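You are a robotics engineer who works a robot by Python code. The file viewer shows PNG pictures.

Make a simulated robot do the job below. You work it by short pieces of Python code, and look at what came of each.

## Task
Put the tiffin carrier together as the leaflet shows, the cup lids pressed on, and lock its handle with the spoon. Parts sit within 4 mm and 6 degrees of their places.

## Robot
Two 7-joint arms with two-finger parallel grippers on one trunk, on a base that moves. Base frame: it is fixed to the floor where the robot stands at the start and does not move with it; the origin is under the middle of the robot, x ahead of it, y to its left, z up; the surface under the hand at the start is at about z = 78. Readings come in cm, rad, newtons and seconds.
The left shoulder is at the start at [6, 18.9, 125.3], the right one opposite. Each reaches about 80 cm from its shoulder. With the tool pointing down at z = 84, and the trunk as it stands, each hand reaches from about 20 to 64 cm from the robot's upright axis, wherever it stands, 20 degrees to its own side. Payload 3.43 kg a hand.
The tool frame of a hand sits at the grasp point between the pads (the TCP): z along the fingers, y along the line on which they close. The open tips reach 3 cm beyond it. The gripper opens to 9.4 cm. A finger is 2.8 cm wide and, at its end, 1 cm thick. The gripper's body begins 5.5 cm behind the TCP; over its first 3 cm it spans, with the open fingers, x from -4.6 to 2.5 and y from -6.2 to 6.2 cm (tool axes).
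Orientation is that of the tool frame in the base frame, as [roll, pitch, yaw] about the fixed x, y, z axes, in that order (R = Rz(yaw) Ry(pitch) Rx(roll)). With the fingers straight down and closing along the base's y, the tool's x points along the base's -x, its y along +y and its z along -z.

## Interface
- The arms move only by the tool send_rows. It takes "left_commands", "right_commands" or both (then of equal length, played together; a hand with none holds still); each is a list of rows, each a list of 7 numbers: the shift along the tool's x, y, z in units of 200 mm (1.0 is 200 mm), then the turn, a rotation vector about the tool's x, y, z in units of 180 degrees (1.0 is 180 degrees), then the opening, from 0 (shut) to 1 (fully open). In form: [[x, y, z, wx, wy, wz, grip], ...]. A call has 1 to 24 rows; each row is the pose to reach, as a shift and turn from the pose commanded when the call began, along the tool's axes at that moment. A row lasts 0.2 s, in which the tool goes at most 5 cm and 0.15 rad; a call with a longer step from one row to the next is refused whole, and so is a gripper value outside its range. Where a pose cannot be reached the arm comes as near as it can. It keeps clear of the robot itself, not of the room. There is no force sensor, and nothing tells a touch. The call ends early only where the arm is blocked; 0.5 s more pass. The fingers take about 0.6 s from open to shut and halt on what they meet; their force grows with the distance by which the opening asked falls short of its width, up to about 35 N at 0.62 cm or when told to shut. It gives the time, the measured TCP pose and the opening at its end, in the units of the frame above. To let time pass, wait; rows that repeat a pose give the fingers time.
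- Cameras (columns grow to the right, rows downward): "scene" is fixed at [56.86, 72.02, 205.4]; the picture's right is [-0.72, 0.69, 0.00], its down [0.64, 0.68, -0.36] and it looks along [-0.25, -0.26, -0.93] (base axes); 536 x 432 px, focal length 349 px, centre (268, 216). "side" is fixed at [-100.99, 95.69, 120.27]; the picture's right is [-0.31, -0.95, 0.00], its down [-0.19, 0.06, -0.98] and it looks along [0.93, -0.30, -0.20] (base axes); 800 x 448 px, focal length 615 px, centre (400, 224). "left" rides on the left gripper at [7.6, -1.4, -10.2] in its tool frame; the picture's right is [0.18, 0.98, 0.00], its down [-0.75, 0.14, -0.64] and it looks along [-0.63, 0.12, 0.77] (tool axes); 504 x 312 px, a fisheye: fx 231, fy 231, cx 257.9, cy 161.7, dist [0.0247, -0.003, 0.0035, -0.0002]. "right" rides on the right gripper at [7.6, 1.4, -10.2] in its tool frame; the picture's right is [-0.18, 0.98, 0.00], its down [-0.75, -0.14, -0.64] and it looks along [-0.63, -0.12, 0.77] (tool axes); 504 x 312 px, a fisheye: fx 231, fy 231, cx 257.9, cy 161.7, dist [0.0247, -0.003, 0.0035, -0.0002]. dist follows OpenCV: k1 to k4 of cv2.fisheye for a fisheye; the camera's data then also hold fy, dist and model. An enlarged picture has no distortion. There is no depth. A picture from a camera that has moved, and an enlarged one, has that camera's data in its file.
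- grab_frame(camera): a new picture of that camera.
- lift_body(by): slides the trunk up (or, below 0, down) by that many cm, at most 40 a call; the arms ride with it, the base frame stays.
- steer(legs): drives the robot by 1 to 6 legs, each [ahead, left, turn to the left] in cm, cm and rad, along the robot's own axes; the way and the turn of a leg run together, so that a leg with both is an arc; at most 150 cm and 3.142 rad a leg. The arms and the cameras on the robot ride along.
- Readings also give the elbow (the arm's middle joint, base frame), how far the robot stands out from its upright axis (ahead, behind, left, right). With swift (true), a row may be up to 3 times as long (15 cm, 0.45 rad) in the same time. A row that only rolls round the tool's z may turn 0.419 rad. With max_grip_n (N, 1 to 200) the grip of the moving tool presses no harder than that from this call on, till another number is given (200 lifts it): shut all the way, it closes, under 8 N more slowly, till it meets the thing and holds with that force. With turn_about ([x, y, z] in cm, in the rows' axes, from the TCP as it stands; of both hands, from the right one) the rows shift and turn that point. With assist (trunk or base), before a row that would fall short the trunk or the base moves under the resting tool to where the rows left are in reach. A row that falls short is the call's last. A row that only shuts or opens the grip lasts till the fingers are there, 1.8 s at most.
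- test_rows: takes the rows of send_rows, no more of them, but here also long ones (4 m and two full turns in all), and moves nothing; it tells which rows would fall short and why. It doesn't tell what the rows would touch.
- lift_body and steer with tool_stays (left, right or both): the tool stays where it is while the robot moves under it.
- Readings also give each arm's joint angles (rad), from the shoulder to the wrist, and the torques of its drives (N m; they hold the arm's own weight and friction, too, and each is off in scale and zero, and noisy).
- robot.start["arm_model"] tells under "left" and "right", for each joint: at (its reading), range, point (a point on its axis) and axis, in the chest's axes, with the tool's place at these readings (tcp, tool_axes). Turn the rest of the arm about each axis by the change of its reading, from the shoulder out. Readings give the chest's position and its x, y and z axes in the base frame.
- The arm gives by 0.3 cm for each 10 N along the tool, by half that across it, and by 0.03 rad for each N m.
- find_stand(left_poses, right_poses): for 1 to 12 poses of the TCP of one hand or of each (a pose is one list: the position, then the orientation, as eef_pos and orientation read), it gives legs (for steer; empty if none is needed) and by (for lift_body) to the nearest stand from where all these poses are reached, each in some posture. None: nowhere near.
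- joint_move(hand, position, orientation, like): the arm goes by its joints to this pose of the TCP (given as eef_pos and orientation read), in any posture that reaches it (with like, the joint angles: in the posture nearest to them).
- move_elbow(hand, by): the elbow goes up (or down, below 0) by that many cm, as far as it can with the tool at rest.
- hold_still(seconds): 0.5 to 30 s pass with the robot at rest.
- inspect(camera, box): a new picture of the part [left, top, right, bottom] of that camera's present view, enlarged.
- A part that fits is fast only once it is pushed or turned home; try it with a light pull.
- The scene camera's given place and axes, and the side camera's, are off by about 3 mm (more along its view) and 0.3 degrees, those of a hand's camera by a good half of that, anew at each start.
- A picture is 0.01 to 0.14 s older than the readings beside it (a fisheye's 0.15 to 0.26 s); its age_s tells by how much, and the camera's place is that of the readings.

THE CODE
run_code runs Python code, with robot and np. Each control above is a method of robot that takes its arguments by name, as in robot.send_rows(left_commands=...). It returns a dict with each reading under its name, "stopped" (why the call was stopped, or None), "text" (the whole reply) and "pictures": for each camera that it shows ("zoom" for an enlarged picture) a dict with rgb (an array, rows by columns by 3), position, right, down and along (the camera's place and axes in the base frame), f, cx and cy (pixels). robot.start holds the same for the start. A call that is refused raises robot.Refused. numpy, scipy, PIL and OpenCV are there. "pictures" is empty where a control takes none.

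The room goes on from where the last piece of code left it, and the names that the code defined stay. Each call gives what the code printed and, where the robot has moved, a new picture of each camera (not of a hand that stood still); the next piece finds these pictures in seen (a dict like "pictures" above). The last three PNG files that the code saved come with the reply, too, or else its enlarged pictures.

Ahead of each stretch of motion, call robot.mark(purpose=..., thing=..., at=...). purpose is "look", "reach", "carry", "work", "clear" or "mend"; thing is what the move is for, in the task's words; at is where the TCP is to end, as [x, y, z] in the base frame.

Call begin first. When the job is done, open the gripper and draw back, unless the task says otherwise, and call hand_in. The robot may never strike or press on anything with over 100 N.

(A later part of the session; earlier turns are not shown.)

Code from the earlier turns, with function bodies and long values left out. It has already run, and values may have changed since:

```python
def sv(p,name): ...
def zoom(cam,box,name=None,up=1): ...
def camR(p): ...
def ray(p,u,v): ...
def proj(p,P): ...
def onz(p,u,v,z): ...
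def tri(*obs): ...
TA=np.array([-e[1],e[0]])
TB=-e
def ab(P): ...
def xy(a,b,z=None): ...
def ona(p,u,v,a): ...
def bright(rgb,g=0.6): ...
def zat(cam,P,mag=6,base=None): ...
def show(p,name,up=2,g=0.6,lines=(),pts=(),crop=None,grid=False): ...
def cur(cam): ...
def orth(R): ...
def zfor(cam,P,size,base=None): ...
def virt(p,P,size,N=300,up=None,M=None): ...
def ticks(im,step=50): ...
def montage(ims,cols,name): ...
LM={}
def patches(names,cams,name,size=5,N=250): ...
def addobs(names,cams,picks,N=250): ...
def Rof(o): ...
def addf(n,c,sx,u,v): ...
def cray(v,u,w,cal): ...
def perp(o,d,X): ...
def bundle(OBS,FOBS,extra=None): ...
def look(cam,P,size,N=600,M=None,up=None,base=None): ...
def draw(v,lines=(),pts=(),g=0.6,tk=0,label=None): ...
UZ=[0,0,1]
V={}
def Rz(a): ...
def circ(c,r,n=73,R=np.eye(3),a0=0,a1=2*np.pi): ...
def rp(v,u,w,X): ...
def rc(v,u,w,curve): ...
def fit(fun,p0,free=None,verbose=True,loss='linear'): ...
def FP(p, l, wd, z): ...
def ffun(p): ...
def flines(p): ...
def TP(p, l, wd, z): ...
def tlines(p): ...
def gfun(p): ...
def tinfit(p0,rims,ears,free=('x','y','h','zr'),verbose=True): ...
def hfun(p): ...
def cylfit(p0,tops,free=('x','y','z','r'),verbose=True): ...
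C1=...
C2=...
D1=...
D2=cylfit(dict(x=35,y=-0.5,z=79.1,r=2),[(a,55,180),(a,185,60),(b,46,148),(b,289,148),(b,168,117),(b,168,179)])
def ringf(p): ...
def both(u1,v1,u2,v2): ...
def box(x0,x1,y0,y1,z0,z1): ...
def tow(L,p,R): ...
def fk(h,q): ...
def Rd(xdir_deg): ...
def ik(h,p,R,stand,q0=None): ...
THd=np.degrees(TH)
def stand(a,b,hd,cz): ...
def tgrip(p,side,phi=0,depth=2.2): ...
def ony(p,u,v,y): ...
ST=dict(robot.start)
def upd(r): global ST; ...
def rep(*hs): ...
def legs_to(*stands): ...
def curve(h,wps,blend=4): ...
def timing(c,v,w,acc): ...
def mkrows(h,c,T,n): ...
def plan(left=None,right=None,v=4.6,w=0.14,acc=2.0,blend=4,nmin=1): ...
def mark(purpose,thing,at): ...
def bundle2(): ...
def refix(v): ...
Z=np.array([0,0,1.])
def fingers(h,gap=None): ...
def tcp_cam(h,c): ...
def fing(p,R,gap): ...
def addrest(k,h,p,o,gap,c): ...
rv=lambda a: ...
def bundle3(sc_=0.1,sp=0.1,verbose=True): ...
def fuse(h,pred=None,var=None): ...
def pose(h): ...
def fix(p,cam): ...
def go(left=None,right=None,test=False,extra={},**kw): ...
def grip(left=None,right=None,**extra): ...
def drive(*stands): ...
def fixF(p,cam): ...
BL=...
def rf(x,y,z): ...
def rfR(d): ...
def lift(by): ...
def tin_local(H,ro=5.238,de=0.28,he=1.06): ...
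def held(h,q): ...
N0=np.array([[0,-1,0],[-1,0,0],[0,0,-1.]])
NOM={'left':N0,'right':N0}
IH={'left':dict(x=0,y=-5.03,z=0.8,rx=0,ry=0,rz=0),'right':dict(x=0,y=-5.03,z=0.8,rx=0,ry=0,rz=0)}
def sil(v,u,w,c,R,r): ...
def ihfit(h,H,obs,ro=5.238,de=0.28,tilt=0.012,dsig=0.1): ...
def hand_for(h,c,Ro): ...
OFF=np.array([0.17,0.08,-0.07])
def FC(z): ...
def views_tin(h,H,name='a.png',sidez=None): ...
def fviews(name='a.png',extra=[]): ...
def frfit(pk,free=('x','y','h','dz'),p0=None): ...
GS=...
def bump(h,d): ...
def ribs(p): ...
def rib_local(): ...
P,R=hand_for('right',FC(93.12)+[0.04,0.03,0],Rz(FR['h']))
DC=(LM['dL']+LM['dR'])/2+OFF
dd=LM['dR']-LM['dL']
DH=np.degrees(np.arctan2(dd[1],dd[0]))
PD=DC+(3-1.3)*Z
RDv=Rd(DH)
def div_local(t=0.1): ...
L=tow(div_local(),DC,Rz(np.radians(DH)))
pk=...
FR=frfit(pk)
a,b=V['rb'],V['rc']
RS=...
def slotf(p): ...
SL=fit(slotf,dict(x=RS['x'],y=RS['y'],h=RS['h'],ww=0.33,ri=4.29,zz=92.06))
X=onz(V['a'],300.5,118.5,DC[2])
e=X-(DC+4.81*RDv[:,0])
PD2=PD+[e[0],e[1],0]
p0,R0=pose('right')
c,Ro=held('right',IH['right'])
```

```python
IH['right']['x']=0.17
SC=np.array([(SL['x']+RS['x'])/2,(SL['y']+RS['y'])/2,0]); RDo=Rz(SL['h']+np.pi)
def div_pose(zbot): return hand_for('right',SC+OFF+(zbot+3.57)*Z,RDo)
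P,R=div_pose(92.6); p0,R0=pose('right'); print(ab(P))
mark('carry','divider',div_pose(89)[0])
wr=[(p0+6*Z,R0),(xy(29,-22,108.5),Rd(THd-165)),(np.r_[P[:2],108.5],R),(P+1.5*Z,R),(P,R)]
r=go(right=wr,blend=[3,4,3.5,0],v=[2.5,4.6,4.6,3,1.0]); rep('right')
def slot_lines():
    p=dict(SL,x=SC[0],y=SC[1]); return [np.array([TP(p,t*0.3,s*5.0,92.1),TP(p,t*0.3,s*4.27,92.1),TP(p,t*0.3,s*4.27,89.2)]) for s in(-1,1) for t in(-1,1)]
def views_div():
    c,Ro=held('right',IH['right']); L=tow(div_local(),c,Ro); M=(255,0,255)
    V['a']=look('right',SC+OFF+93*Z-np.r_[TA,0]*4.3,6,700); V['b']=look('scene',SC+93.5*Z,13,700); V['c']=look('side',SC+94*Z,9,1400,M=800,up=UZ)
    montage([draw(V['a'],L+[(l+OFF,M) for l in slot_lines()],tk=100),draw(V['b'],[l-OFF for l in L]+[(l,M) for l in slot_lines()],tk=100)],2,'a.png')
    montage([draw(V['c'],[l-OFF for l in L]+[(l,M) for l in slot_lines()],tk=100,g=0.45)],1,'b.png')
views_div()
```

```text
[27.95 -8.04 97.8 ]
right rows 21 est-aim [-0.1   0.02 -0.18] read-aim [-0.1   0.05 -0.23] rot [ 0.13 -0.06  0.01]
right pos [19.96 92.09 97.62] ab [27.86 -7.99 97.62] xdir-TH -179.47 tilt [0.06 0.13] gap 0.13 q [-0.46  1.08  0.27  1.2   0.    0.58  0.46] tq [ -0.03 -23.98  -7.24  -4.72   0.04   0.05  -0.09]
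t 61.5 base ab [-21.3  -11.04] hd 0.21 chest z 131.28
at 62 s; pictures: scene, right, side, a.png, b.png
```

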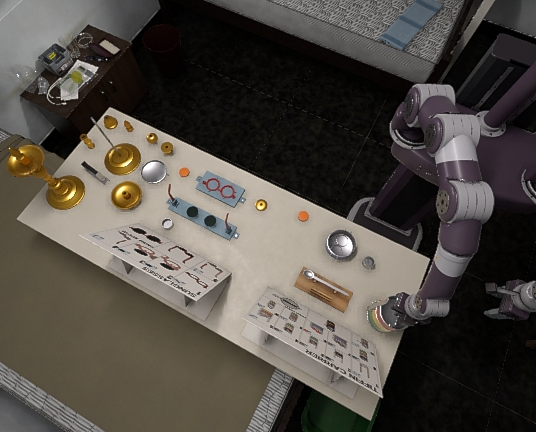

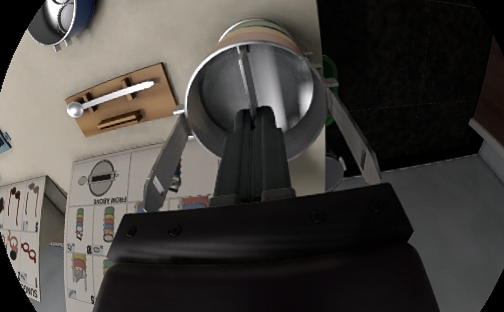

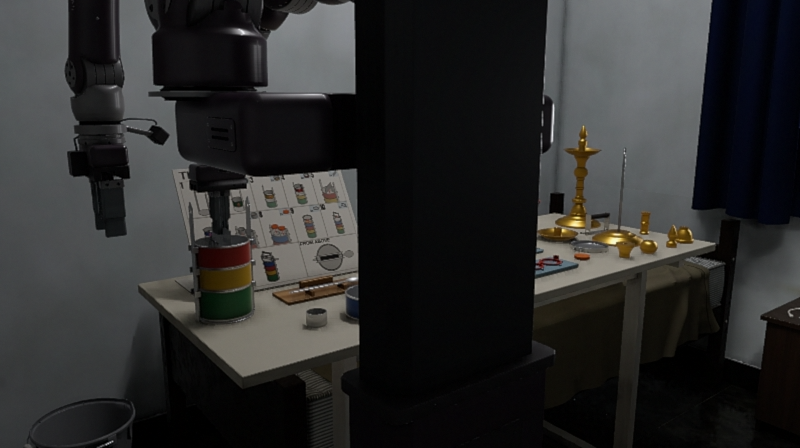

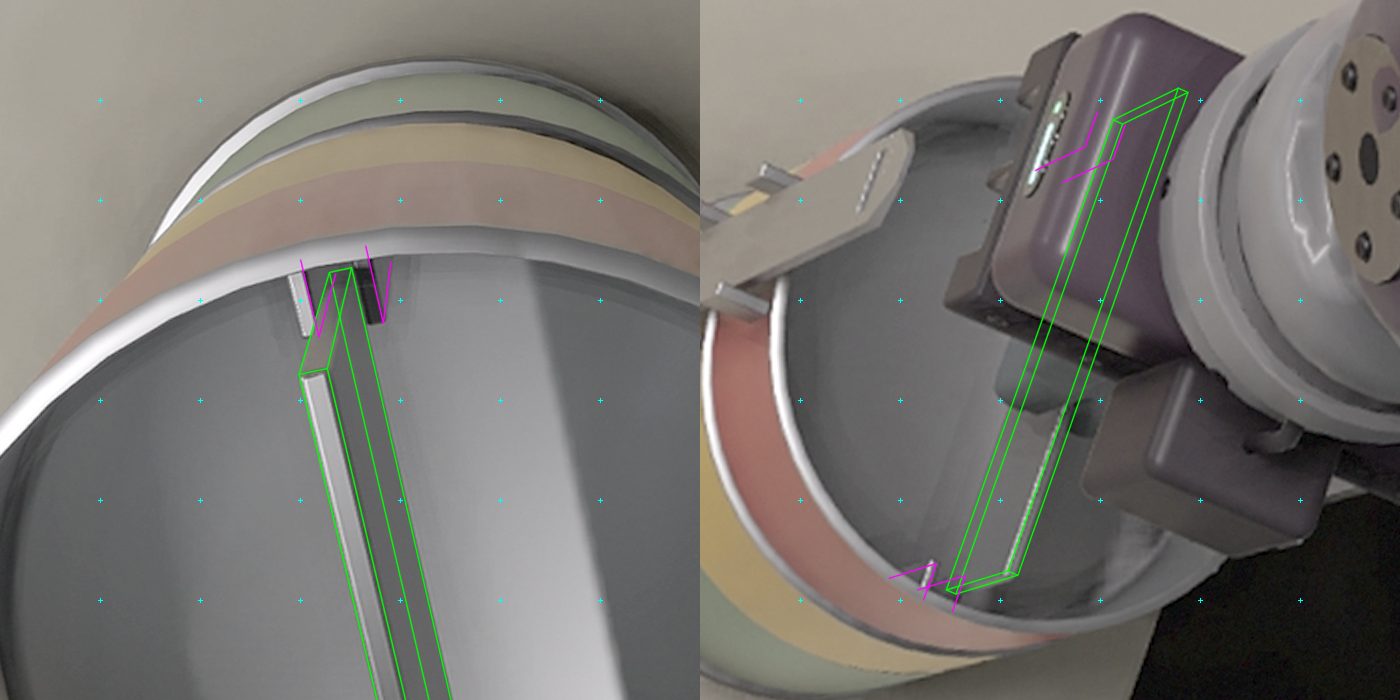

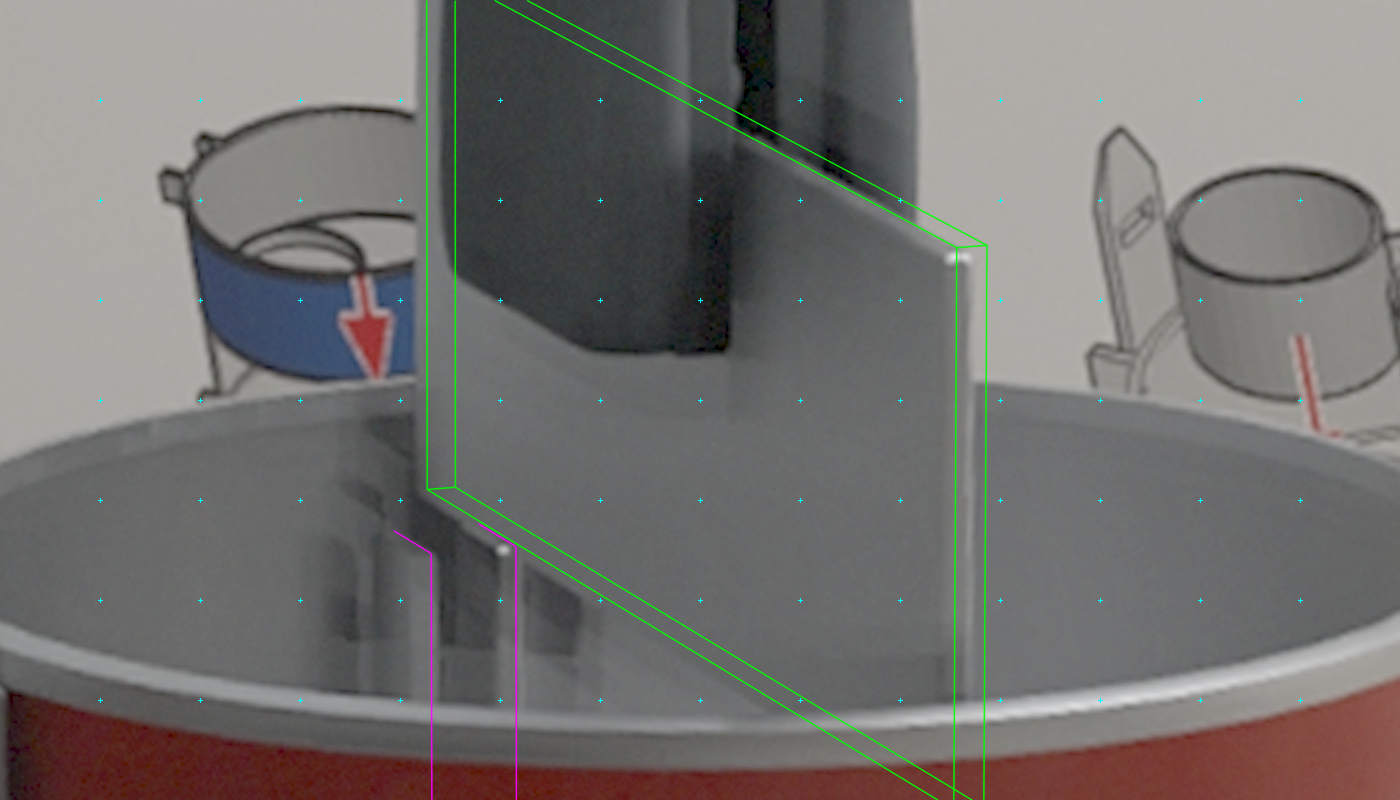

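```python
p0,R0=pose('right'); P,R=div_pose(89.1)
d=np.r_[0.09*TA-0.10*TB,0]
r=go(right=[(p0+d-0.1*Z,R),(p0+d-3.25*Z,R)],v=[0.15,0.8],blend=0.05,acc=0.5); rep('right')
views_div()
```

```text
right rows 7 est-aim [-0.01  0.01 -0.02] read-aim [ 0.03  0.   -0.17] rot [-0.28 -0.23 -0.12]
right pos [20.07 92.03 94.35] ab [27.95 -8.08 94.35] xdir-TH -179.60 tilt [ 0.23 -0.28] gap 0.13 q [-0.46  1.18  0.27  1.13 -0.01  0.56  0.46] tq [  0.05 -23.42  -7.51  -5.12  -0.01   0.16  -0.03]
t 63.2 base ab [-21.3  -11.04] hd 0.21 chest z 131.28
at 63 s; pictures: scene, right, side, a.png, b.png
```

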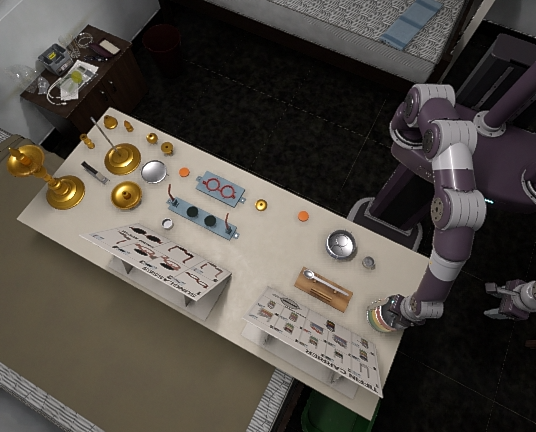

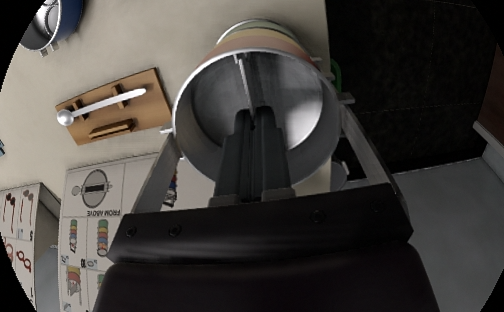

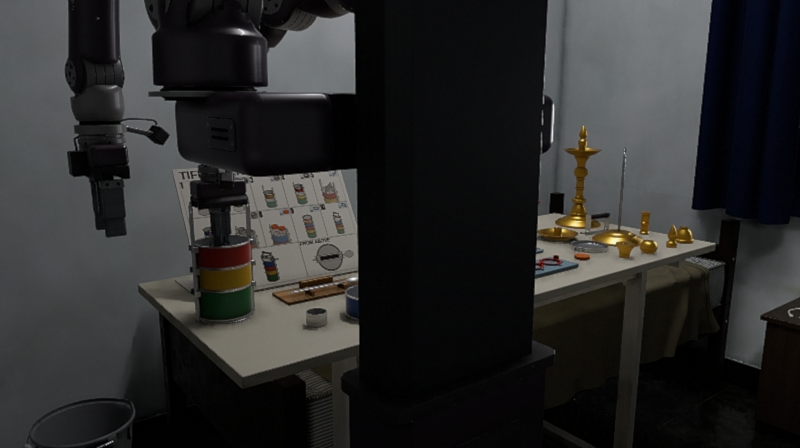

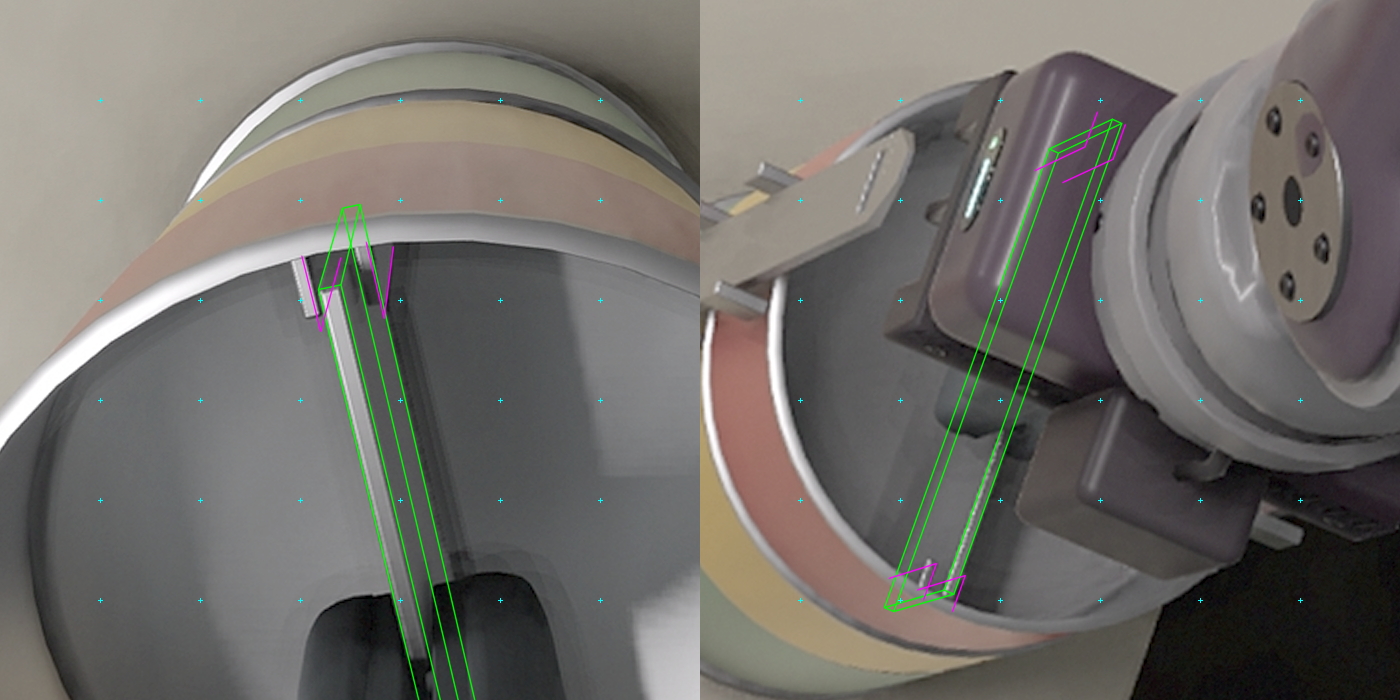

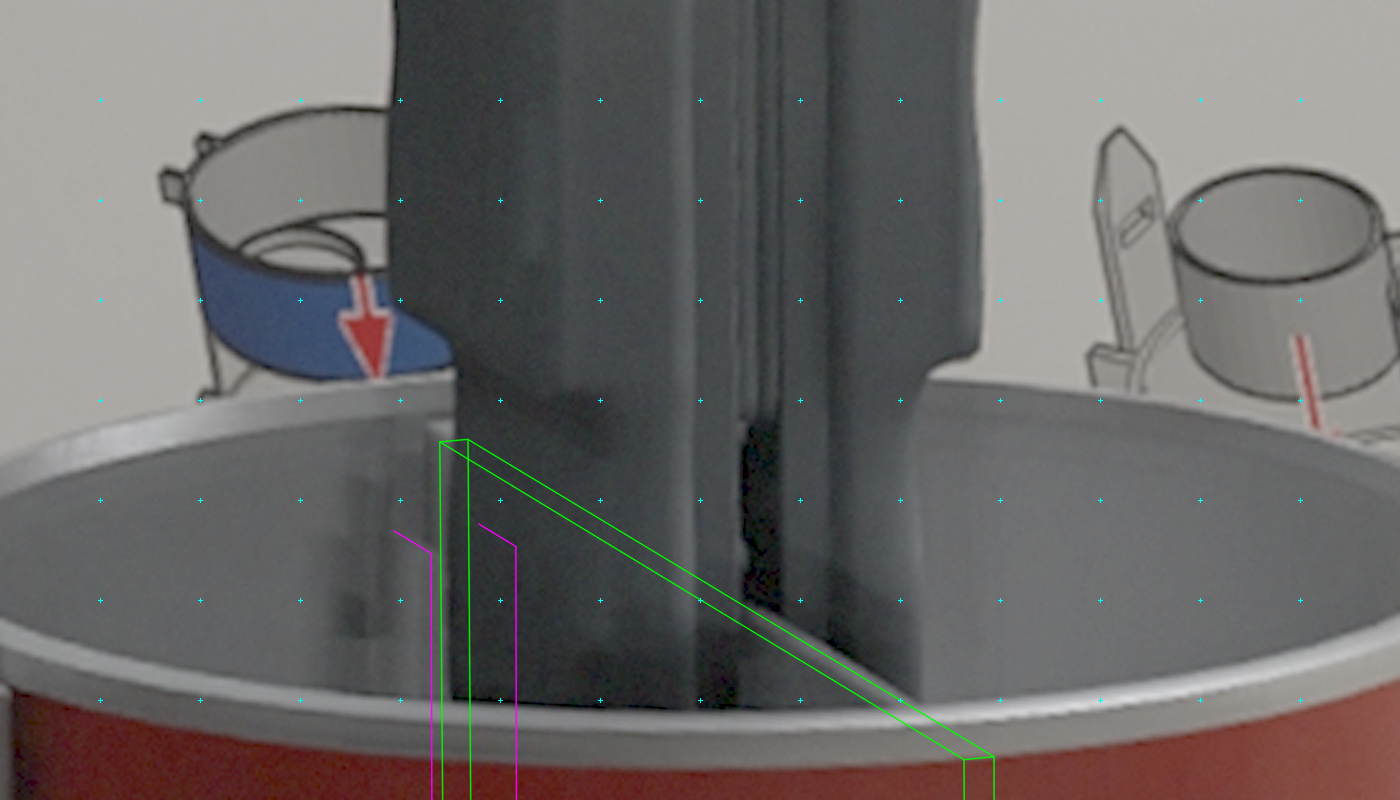

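```python
p0,R0=pose('right')
r=go(right=[(p0-0.15*Z,R0)])
mark('clear','divider',p0+4*Z)
r=grip(right=1.2); p0,R0=pose('right')
BL2=dict(BL,x=BL['x']+OFF[0],y=BL['y']+OFF[1],zr=BL['zr']+OFF[2])
PB=tgrip(BL2,1); RB=Rd(np.degrees(BL['h'])+90); print(ab(PB))
mark('reach','blue tin',PB)
r=go(right=[(p0+4.5*Z,R0),(xy(17,-8.5,99),R0,2.0),(PB+9*Z,RB,2.4),(PB+3.5*Z,RB)],blend=[1.5,4,4],v=[2.0,4.6,4.6,2.5]); rep('right')
def rings(p,dz=0): return [circ(TP(p,s*2.336,0,p['zr']-3.62),2.21) for s in(-1,1)]
V['a']=look('right',[BL2['x'],BL2['y'],82],16,700)
V['rb']=look('scene',[FR['x'],FR['y'],92],14,700); V['rc']=look('side',[FR['x'],FR['y'],91],14,700,up=UZ)
L=tow(div_local(),SC+92.6*Z,RDo)+tlines(dict(RS,zb=88.5))
montage([draw(V['a'],tlines(BL2)+rings(BL2)+fingers('right'),tk=100),draw(V['rb'],L),draw(V['rc'],L)],2,'a.png')
```

```text
right rows 1 est-aim [-0. -0.  0.] read-aim [ 0.02 -0.05 -0.01] rot [-0.01 -0.03  0.01]
[ 11.86 -26.86  83.33]
right rows 13 est-aim [0.07 0.06 0.09] read-aim [0.18 0.1  0.13] rot [-0.07 -0.1   0.22]
right pos [10.78 69.2  86.91] ab [ 11.95 -26.82  86.91] xdir-TH -183.61 tilt [ 0.1  -0.07] gap 2.36 q [-0.1   1.    0.74  1.57  0.01 -0.17  0.16] tq [ -0.41 -17.18  -3.81  -0.7    0.02   0.14  -0.02]
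t 67.9 base ab [-21.3  -11.04] hd 0.21 chest z 132.37
at 68 s; pictures: scene, right, side, a.png
```

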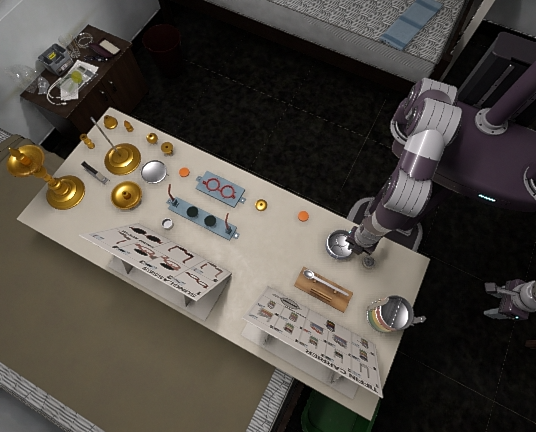

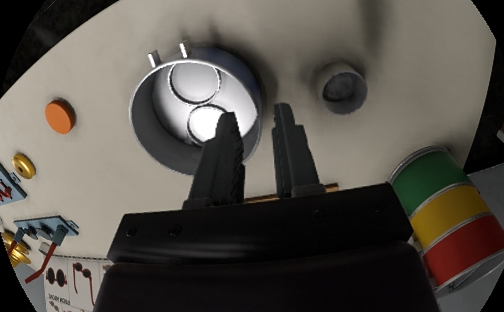

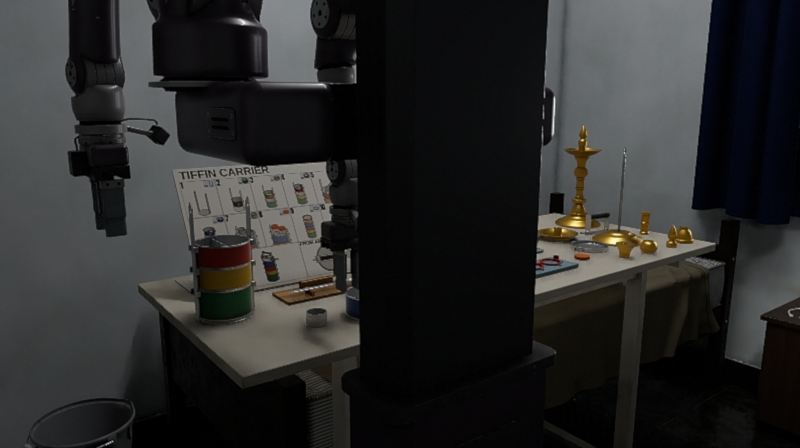

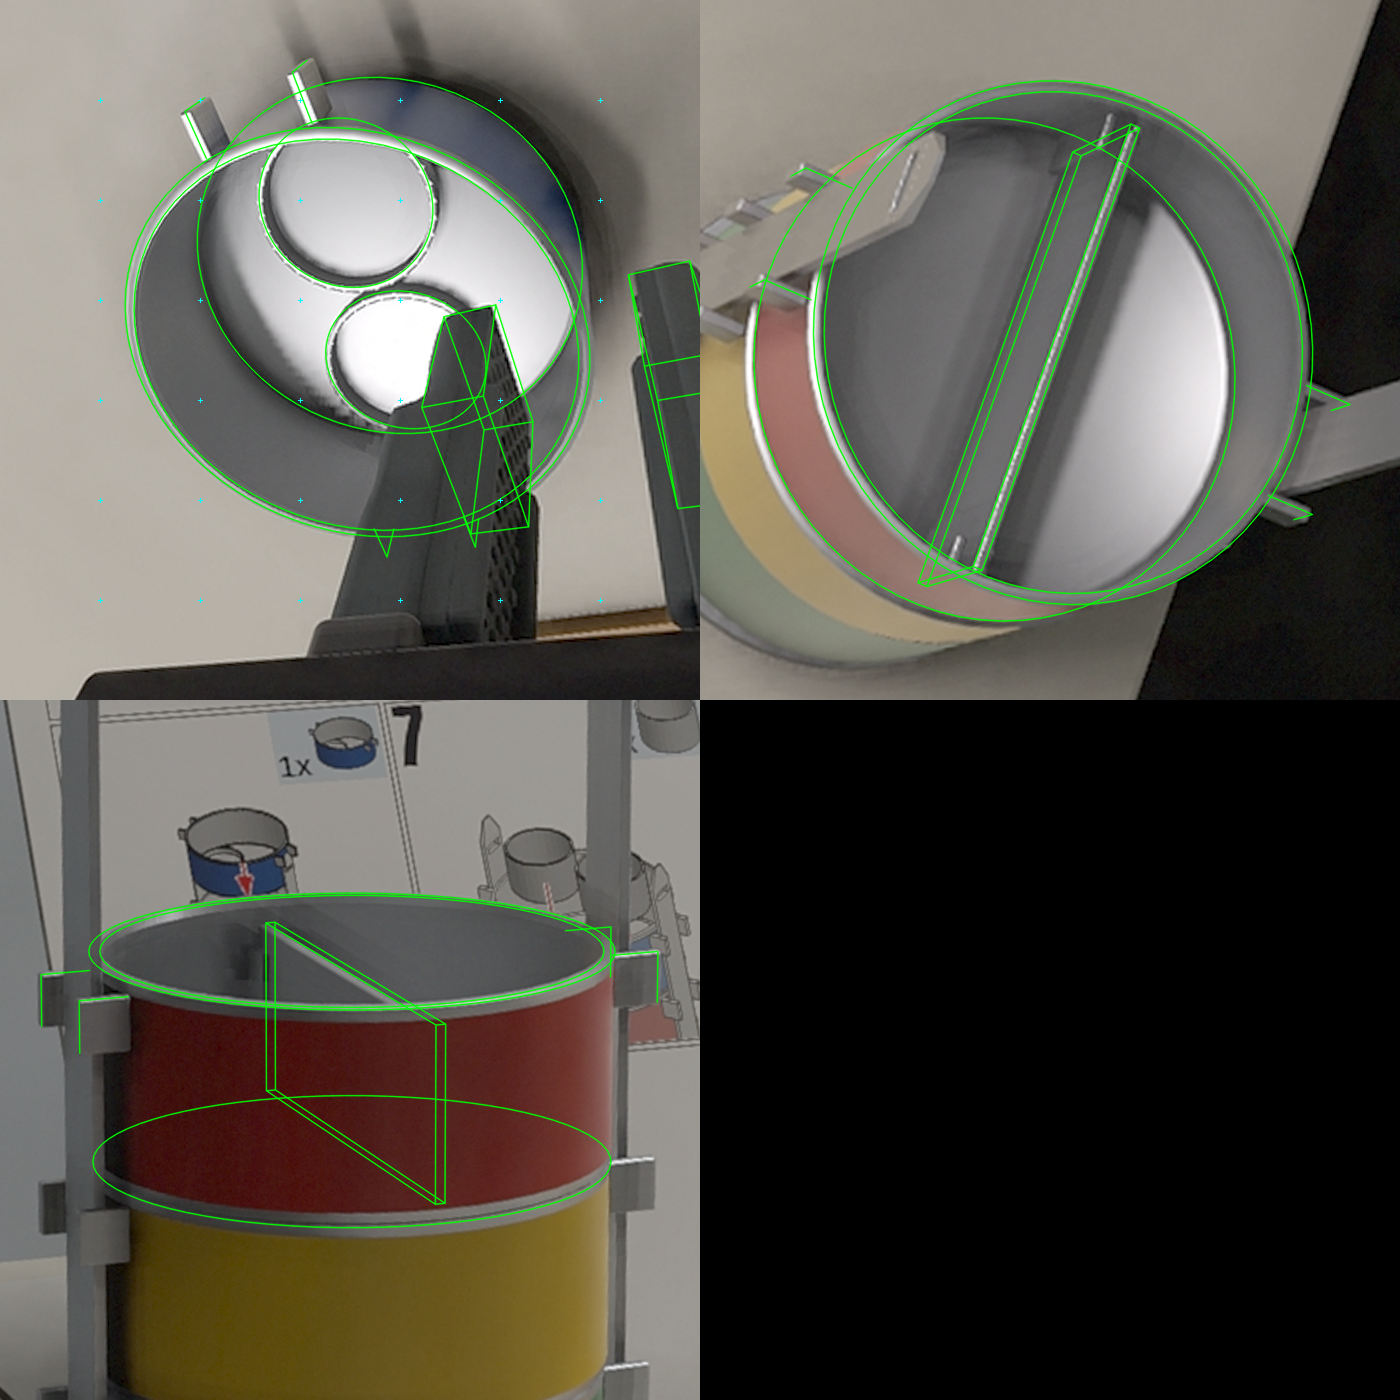

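```python
a,b=V['cup1scene'],V['cup1side']; C1=cylfit(C1,[(a,88,135),(a,190,30),(a,315,155),(a,215,257),(b,63,125),(b,297,125),(b,180,85),(b,180,164)])
a,b=V['cup2scene'],V['cup2side']; C2=cylfit(C2,[(a,52,160),(a,172,39),(a,278,140),(a,150,262),(b,62,116),(b,293,116),(b,178,90),(b,178,142)])
a,b=V['lid1scene'],V['lid1side']; D1=cylfit(D1,[(a,60,165),(a,180,51),(a,305,165),(b,50,150),(b,294,150),(b,172,110),(b,172,189)])
a,b=V['lid2scene'],V['lid2side']; D2=cylfit(D2,[(a,55,180),(a,185,60),(b,46,148),(b,289,148),(b,168,117),(b,168,179)])
r=go(right=[(PB,RB,1.8)],v=1.5); r=grip(right=0); print(ST['right_finger_gap'])
p0,R0=pose('right'); NOM['right']=N0
IH['right']=dict(x=0.02,y=-5.05,z=0.82,rx=-0.01,ry=0,rz=0)
P,R=hand_for('right',FC(101.2+0.8+4.55),Rz(FR['h']))
if 0.25<ST['right_finger_gap']<0.6:
    mark('carry','blue tin',hand_for('right',FC(97.4),Rz(FR['h']))[0])
    r=go(right=[(p0+5*Z,R0),(xy(14,-22,109.8),Rd(THd-115)),(P+2.5*Z,R),(P,R)],blend=[2,6,1.5],v=[3,4.6,4.6,1.0]); rep('right')
views_tin('right',4.55)
```

```text
{'x': 8.894, 'y': 75.874, 'z': 80.622, 'r': 2.0} rms 0.016 max 0.028
[ 12.25 -19.9 ]
{'x': 53.433, 'y': 13.144, 'z': 80.581, 'r': 1.998} rms 0.019 max 0.038
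[ 34.77 -93.46]
{'x': 13.134, 'y': 46.461, 'z': 79.057, 'r': 2.106} rms 0.016 max 0.029
[  7.02 -49.15]
{'x': 34.74, 'y': -0.436, 'z': 79.038, 'r': 2.088} rms 0.015 max 0.026
[  12.76 -100.46]
right rows 4 est-aim [ 0.   -0.02 -0.1 ] read-aim [-0.   -0.1  -0.21] rot [ 0.02  0.09 -0.08]
0.39
right rows 18 est-aim [ 0.02 -0.06  0.07] read-aim [ 0.06 -0.04  0.15] rot [-0.01 -0.06 -0.28]
right pos [ 15.09  90.42 107.32] ab [ 22.72  -8.05 107.32] xdir-TH -90.12 tilt [0.6  0.17] gap 0.39 q [-0.51  0.88  0.09  1.67 -0.01  0.5  -1.04] tq [  0.18 -21.26  -7.02  -4.97  -0.02  -0.03  -0.08]
t 74.8 base ab [-21.3  -11.04] hd 0.21 chest z 133.46
at 75 s; pictures: scene, right, side, a.png, b.png
```

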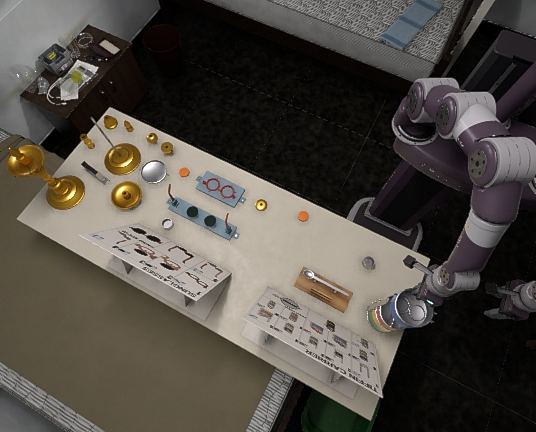

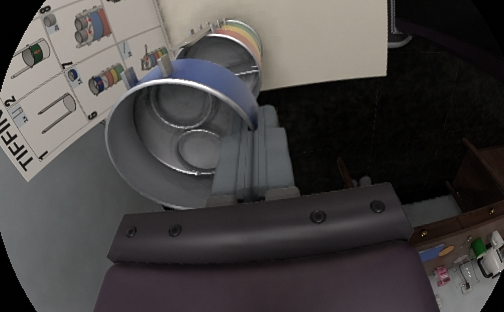

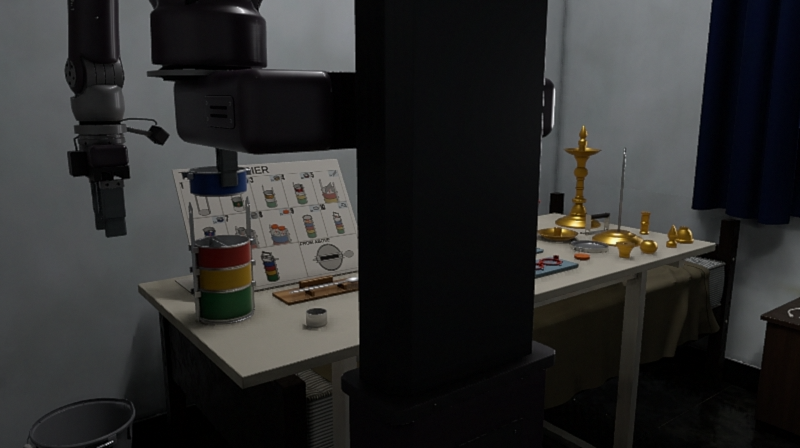

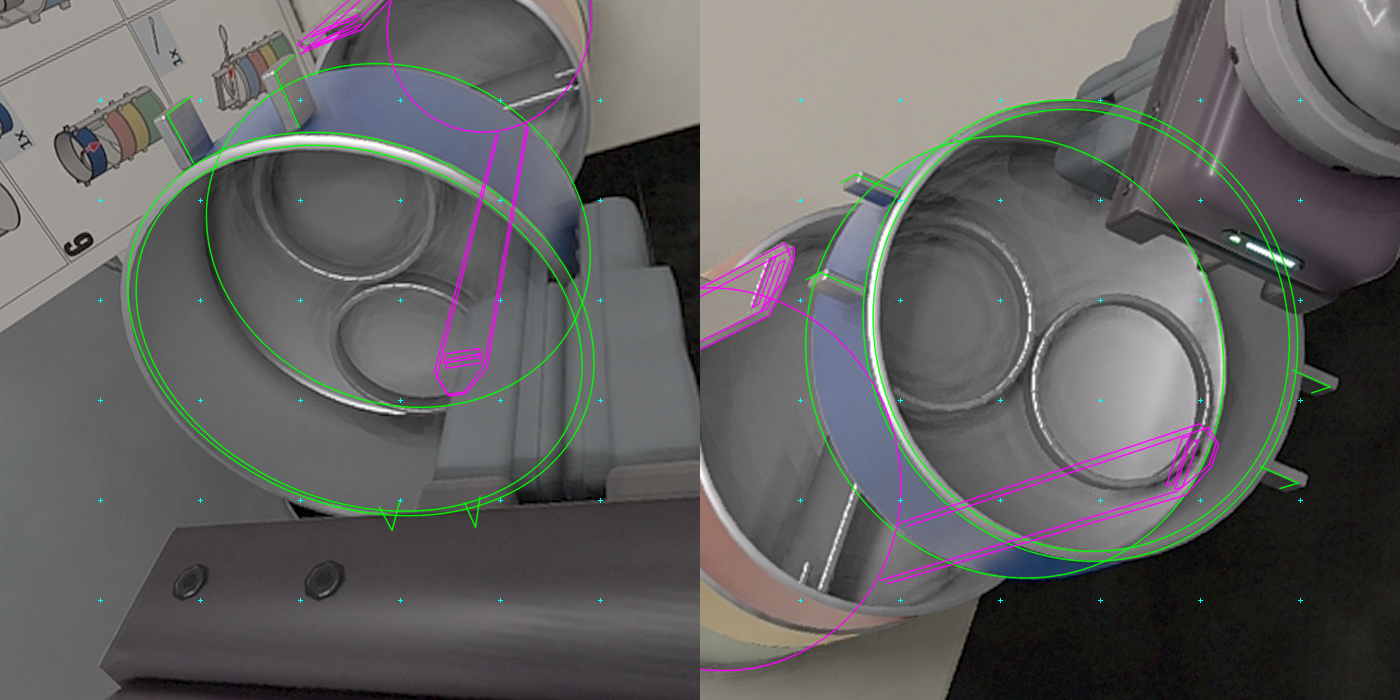

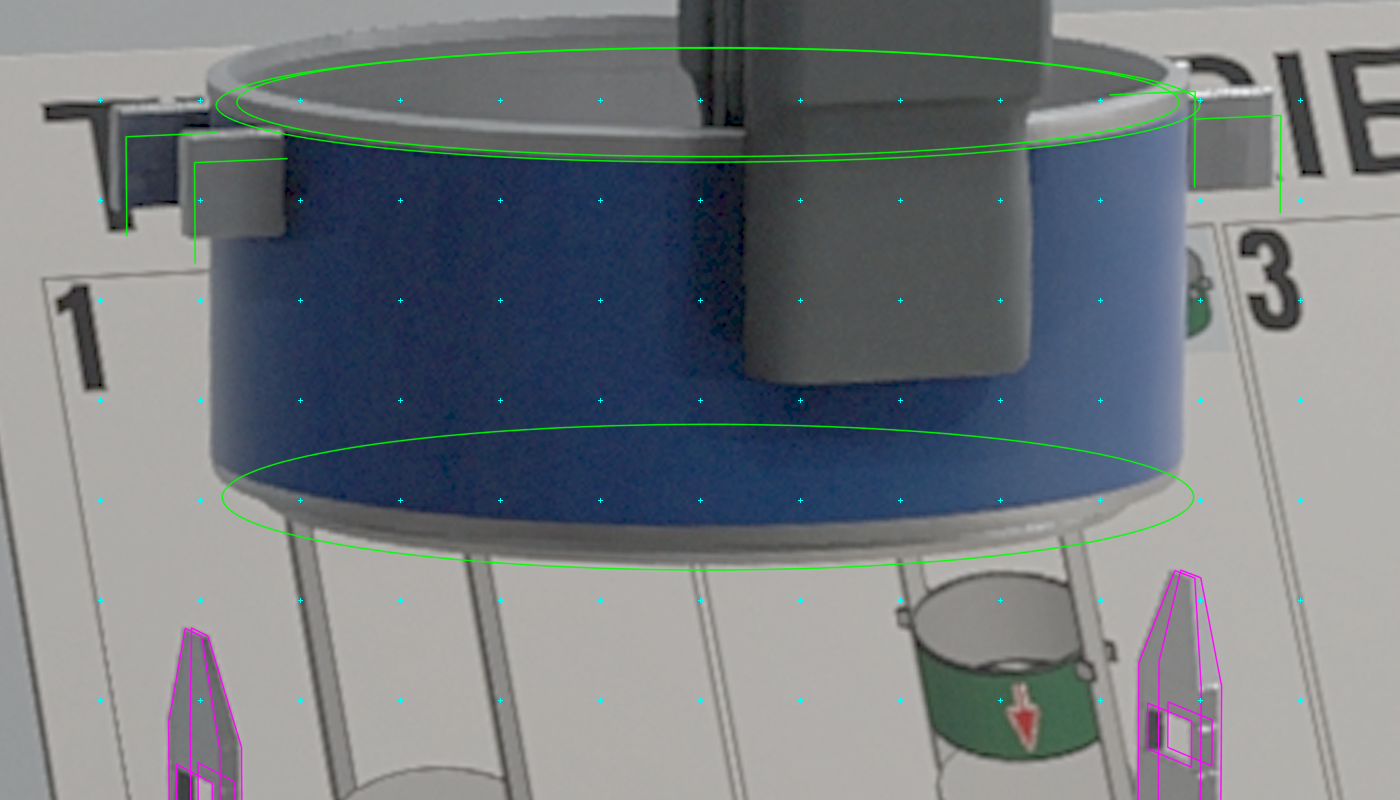

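```python
a,b,c=V['a'],V['b'],V['c']
q=ihfit('right',4.55,[('rim',a,121,285),('rim',a,310,132),('rim',a,200,449),('rim',a,500,188),('ear',a,159,115,-1,1),('ear',a,267,72,-1,-1),('bot',a,378,66),('bot',a,560,158),
 ('rim',b,168,315),('rim',b,605,340),('rim',b,400,560),('ear',b,163,172,-1,-1),('ear',b,127,270,-1,1),('ear',b,639,383,1,-1),('ear',b,607,479,1,1),('bot',b,112,340),('bot',b,330,576),
 ('sil',c,211,300),('sil',c,211,450),('sil',c,1184,420),('sil',c,1187,220),('ear',c,117,108,1,1),('ear',c,186,133,1,-1),('ear',c,1273,88,-1,-1),('bot',c,700,540),('rim',c,700,137),('rim',c,650,17)],dsig=0.3)
d=np.array([q['dx'],q['dy'],q['dz']])+OFF; print('bump',d); IH['right']=q; bump('right',d)
def stackC(z): return np.array([RS['x'],RS['y'],z])+OFF
P,R=hand_for('right',stackC(98.2)+[0.02,0.0,0],Rz(FR['h'])); p0,R0=pose('right'); print(P-p0)
r=go(right=[(np.r_[P[:2],p0[2]-0.9],R),(P,R)],v=[0.5,1.3],blend=0.3,acc=0.8); rep('right')
views_tin('right',4.55)
```

```text
{'dx': -0.077, 'dy': 0.142, 'dz': -0.102, 'x': 0.124, 'y': -4.865, 'z': 0.337, 'rx': 0.002, 'ry': -0.003, 'rz': -0.005} rms 0.023 max 0.078
turn deg [ 0.09 -0.19 -0.28]
bump [ 0.09  0.22 -0.17]
[ 0.04 -0.01 -8.68]
right rows 10 est-aim [-0.05 -0.11  0.12] read-aim [-0.13 -0.29  0.3 ] rot [ 0.07  0.04 -0.  ]
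right pos [15.17 90.52 98.59] ab [22.82 -7.98 98.59] xdir-TH -90.12 tilt [-0.06 -0.14] gap 0.4 q [-0.51  1.09  0.13  1.53  0.    0.39 -1.05] tq [ -0.5  -23.29  -6.86  -3.89  -0.14  -0.02   0.03]
t 77.2 base ab [-21.3  -11.04] hd 0.21 chest z 133.46
at 77 s; pictures: scene, right, side, a.png, b.png
```

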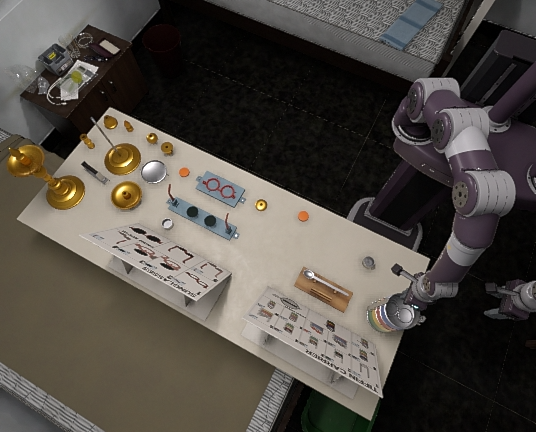

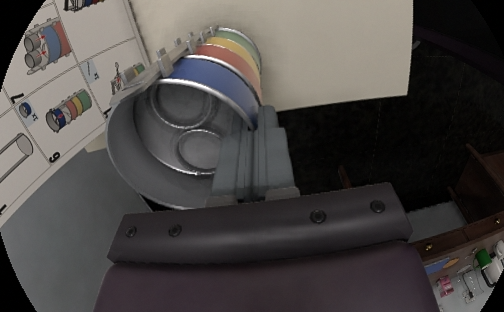

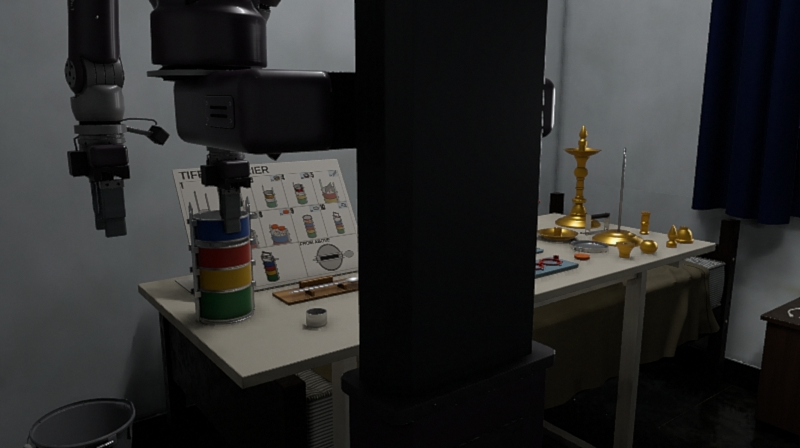

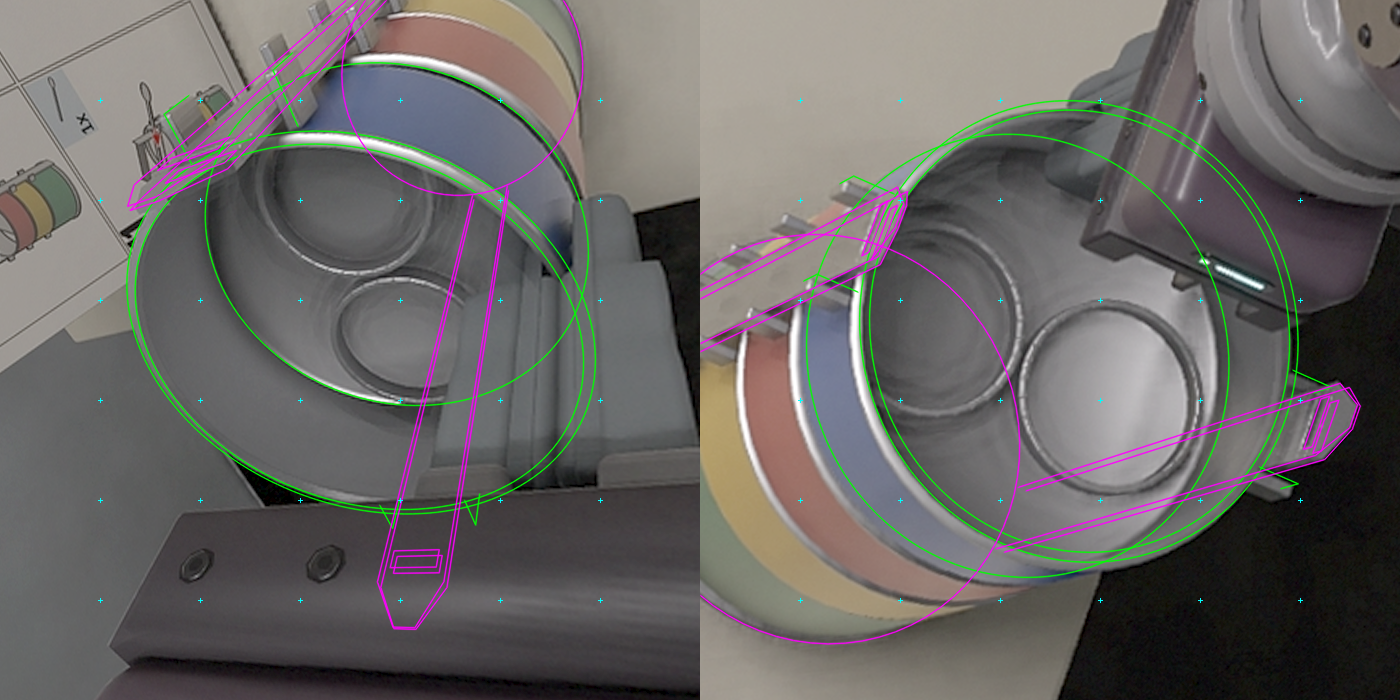

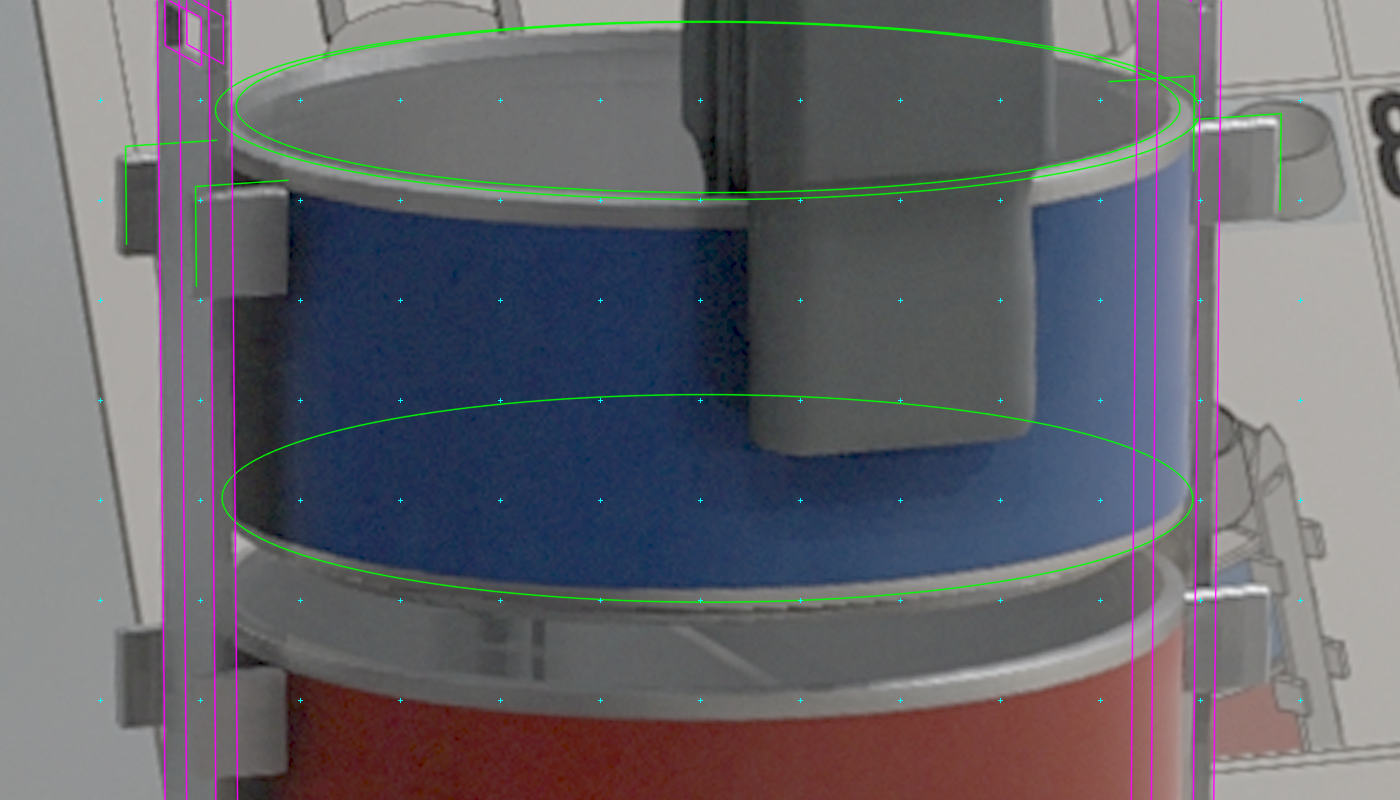

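```python
bump('right',[0.18,0.03,-0.09])
P,R=hand_for('right',stackC(97.40),Rz(FR['h'])); p0,R0=pose('right'); print(P-p0)
r=go(right=[(np.r_[P[:2],p0[2]-0.35],R),(P,R)],v=0.3,blend=0.1,acc=0.5); rep('right')
views_tin('right',4.55)
```

```text
[-0.15  0.08 -0.83]
right rows 4 est-aim [-0.06 -0.07  0.06] read-aim [-0.12 -0.22  0.15] rot [ 0.23 -0.01  0.08]
right pos [15.15 90.56 97.74] ab [22.81 -7.93 97.74] xdir-TH -90.05 tilt [-0.01  0.02] gap 0.4 q [-0.51  1.11  0.14  1.51 -0.    0.38 -1.05] tq [  0.12 -22.28  -6.7   -3.58  -0.08   0.11   0.06]
t 78.3 base ab [-21.3  -11.04] hd 0.21 chest z 133.46
at 78 s; pictures: scene, right, side, a.png, b.png
```

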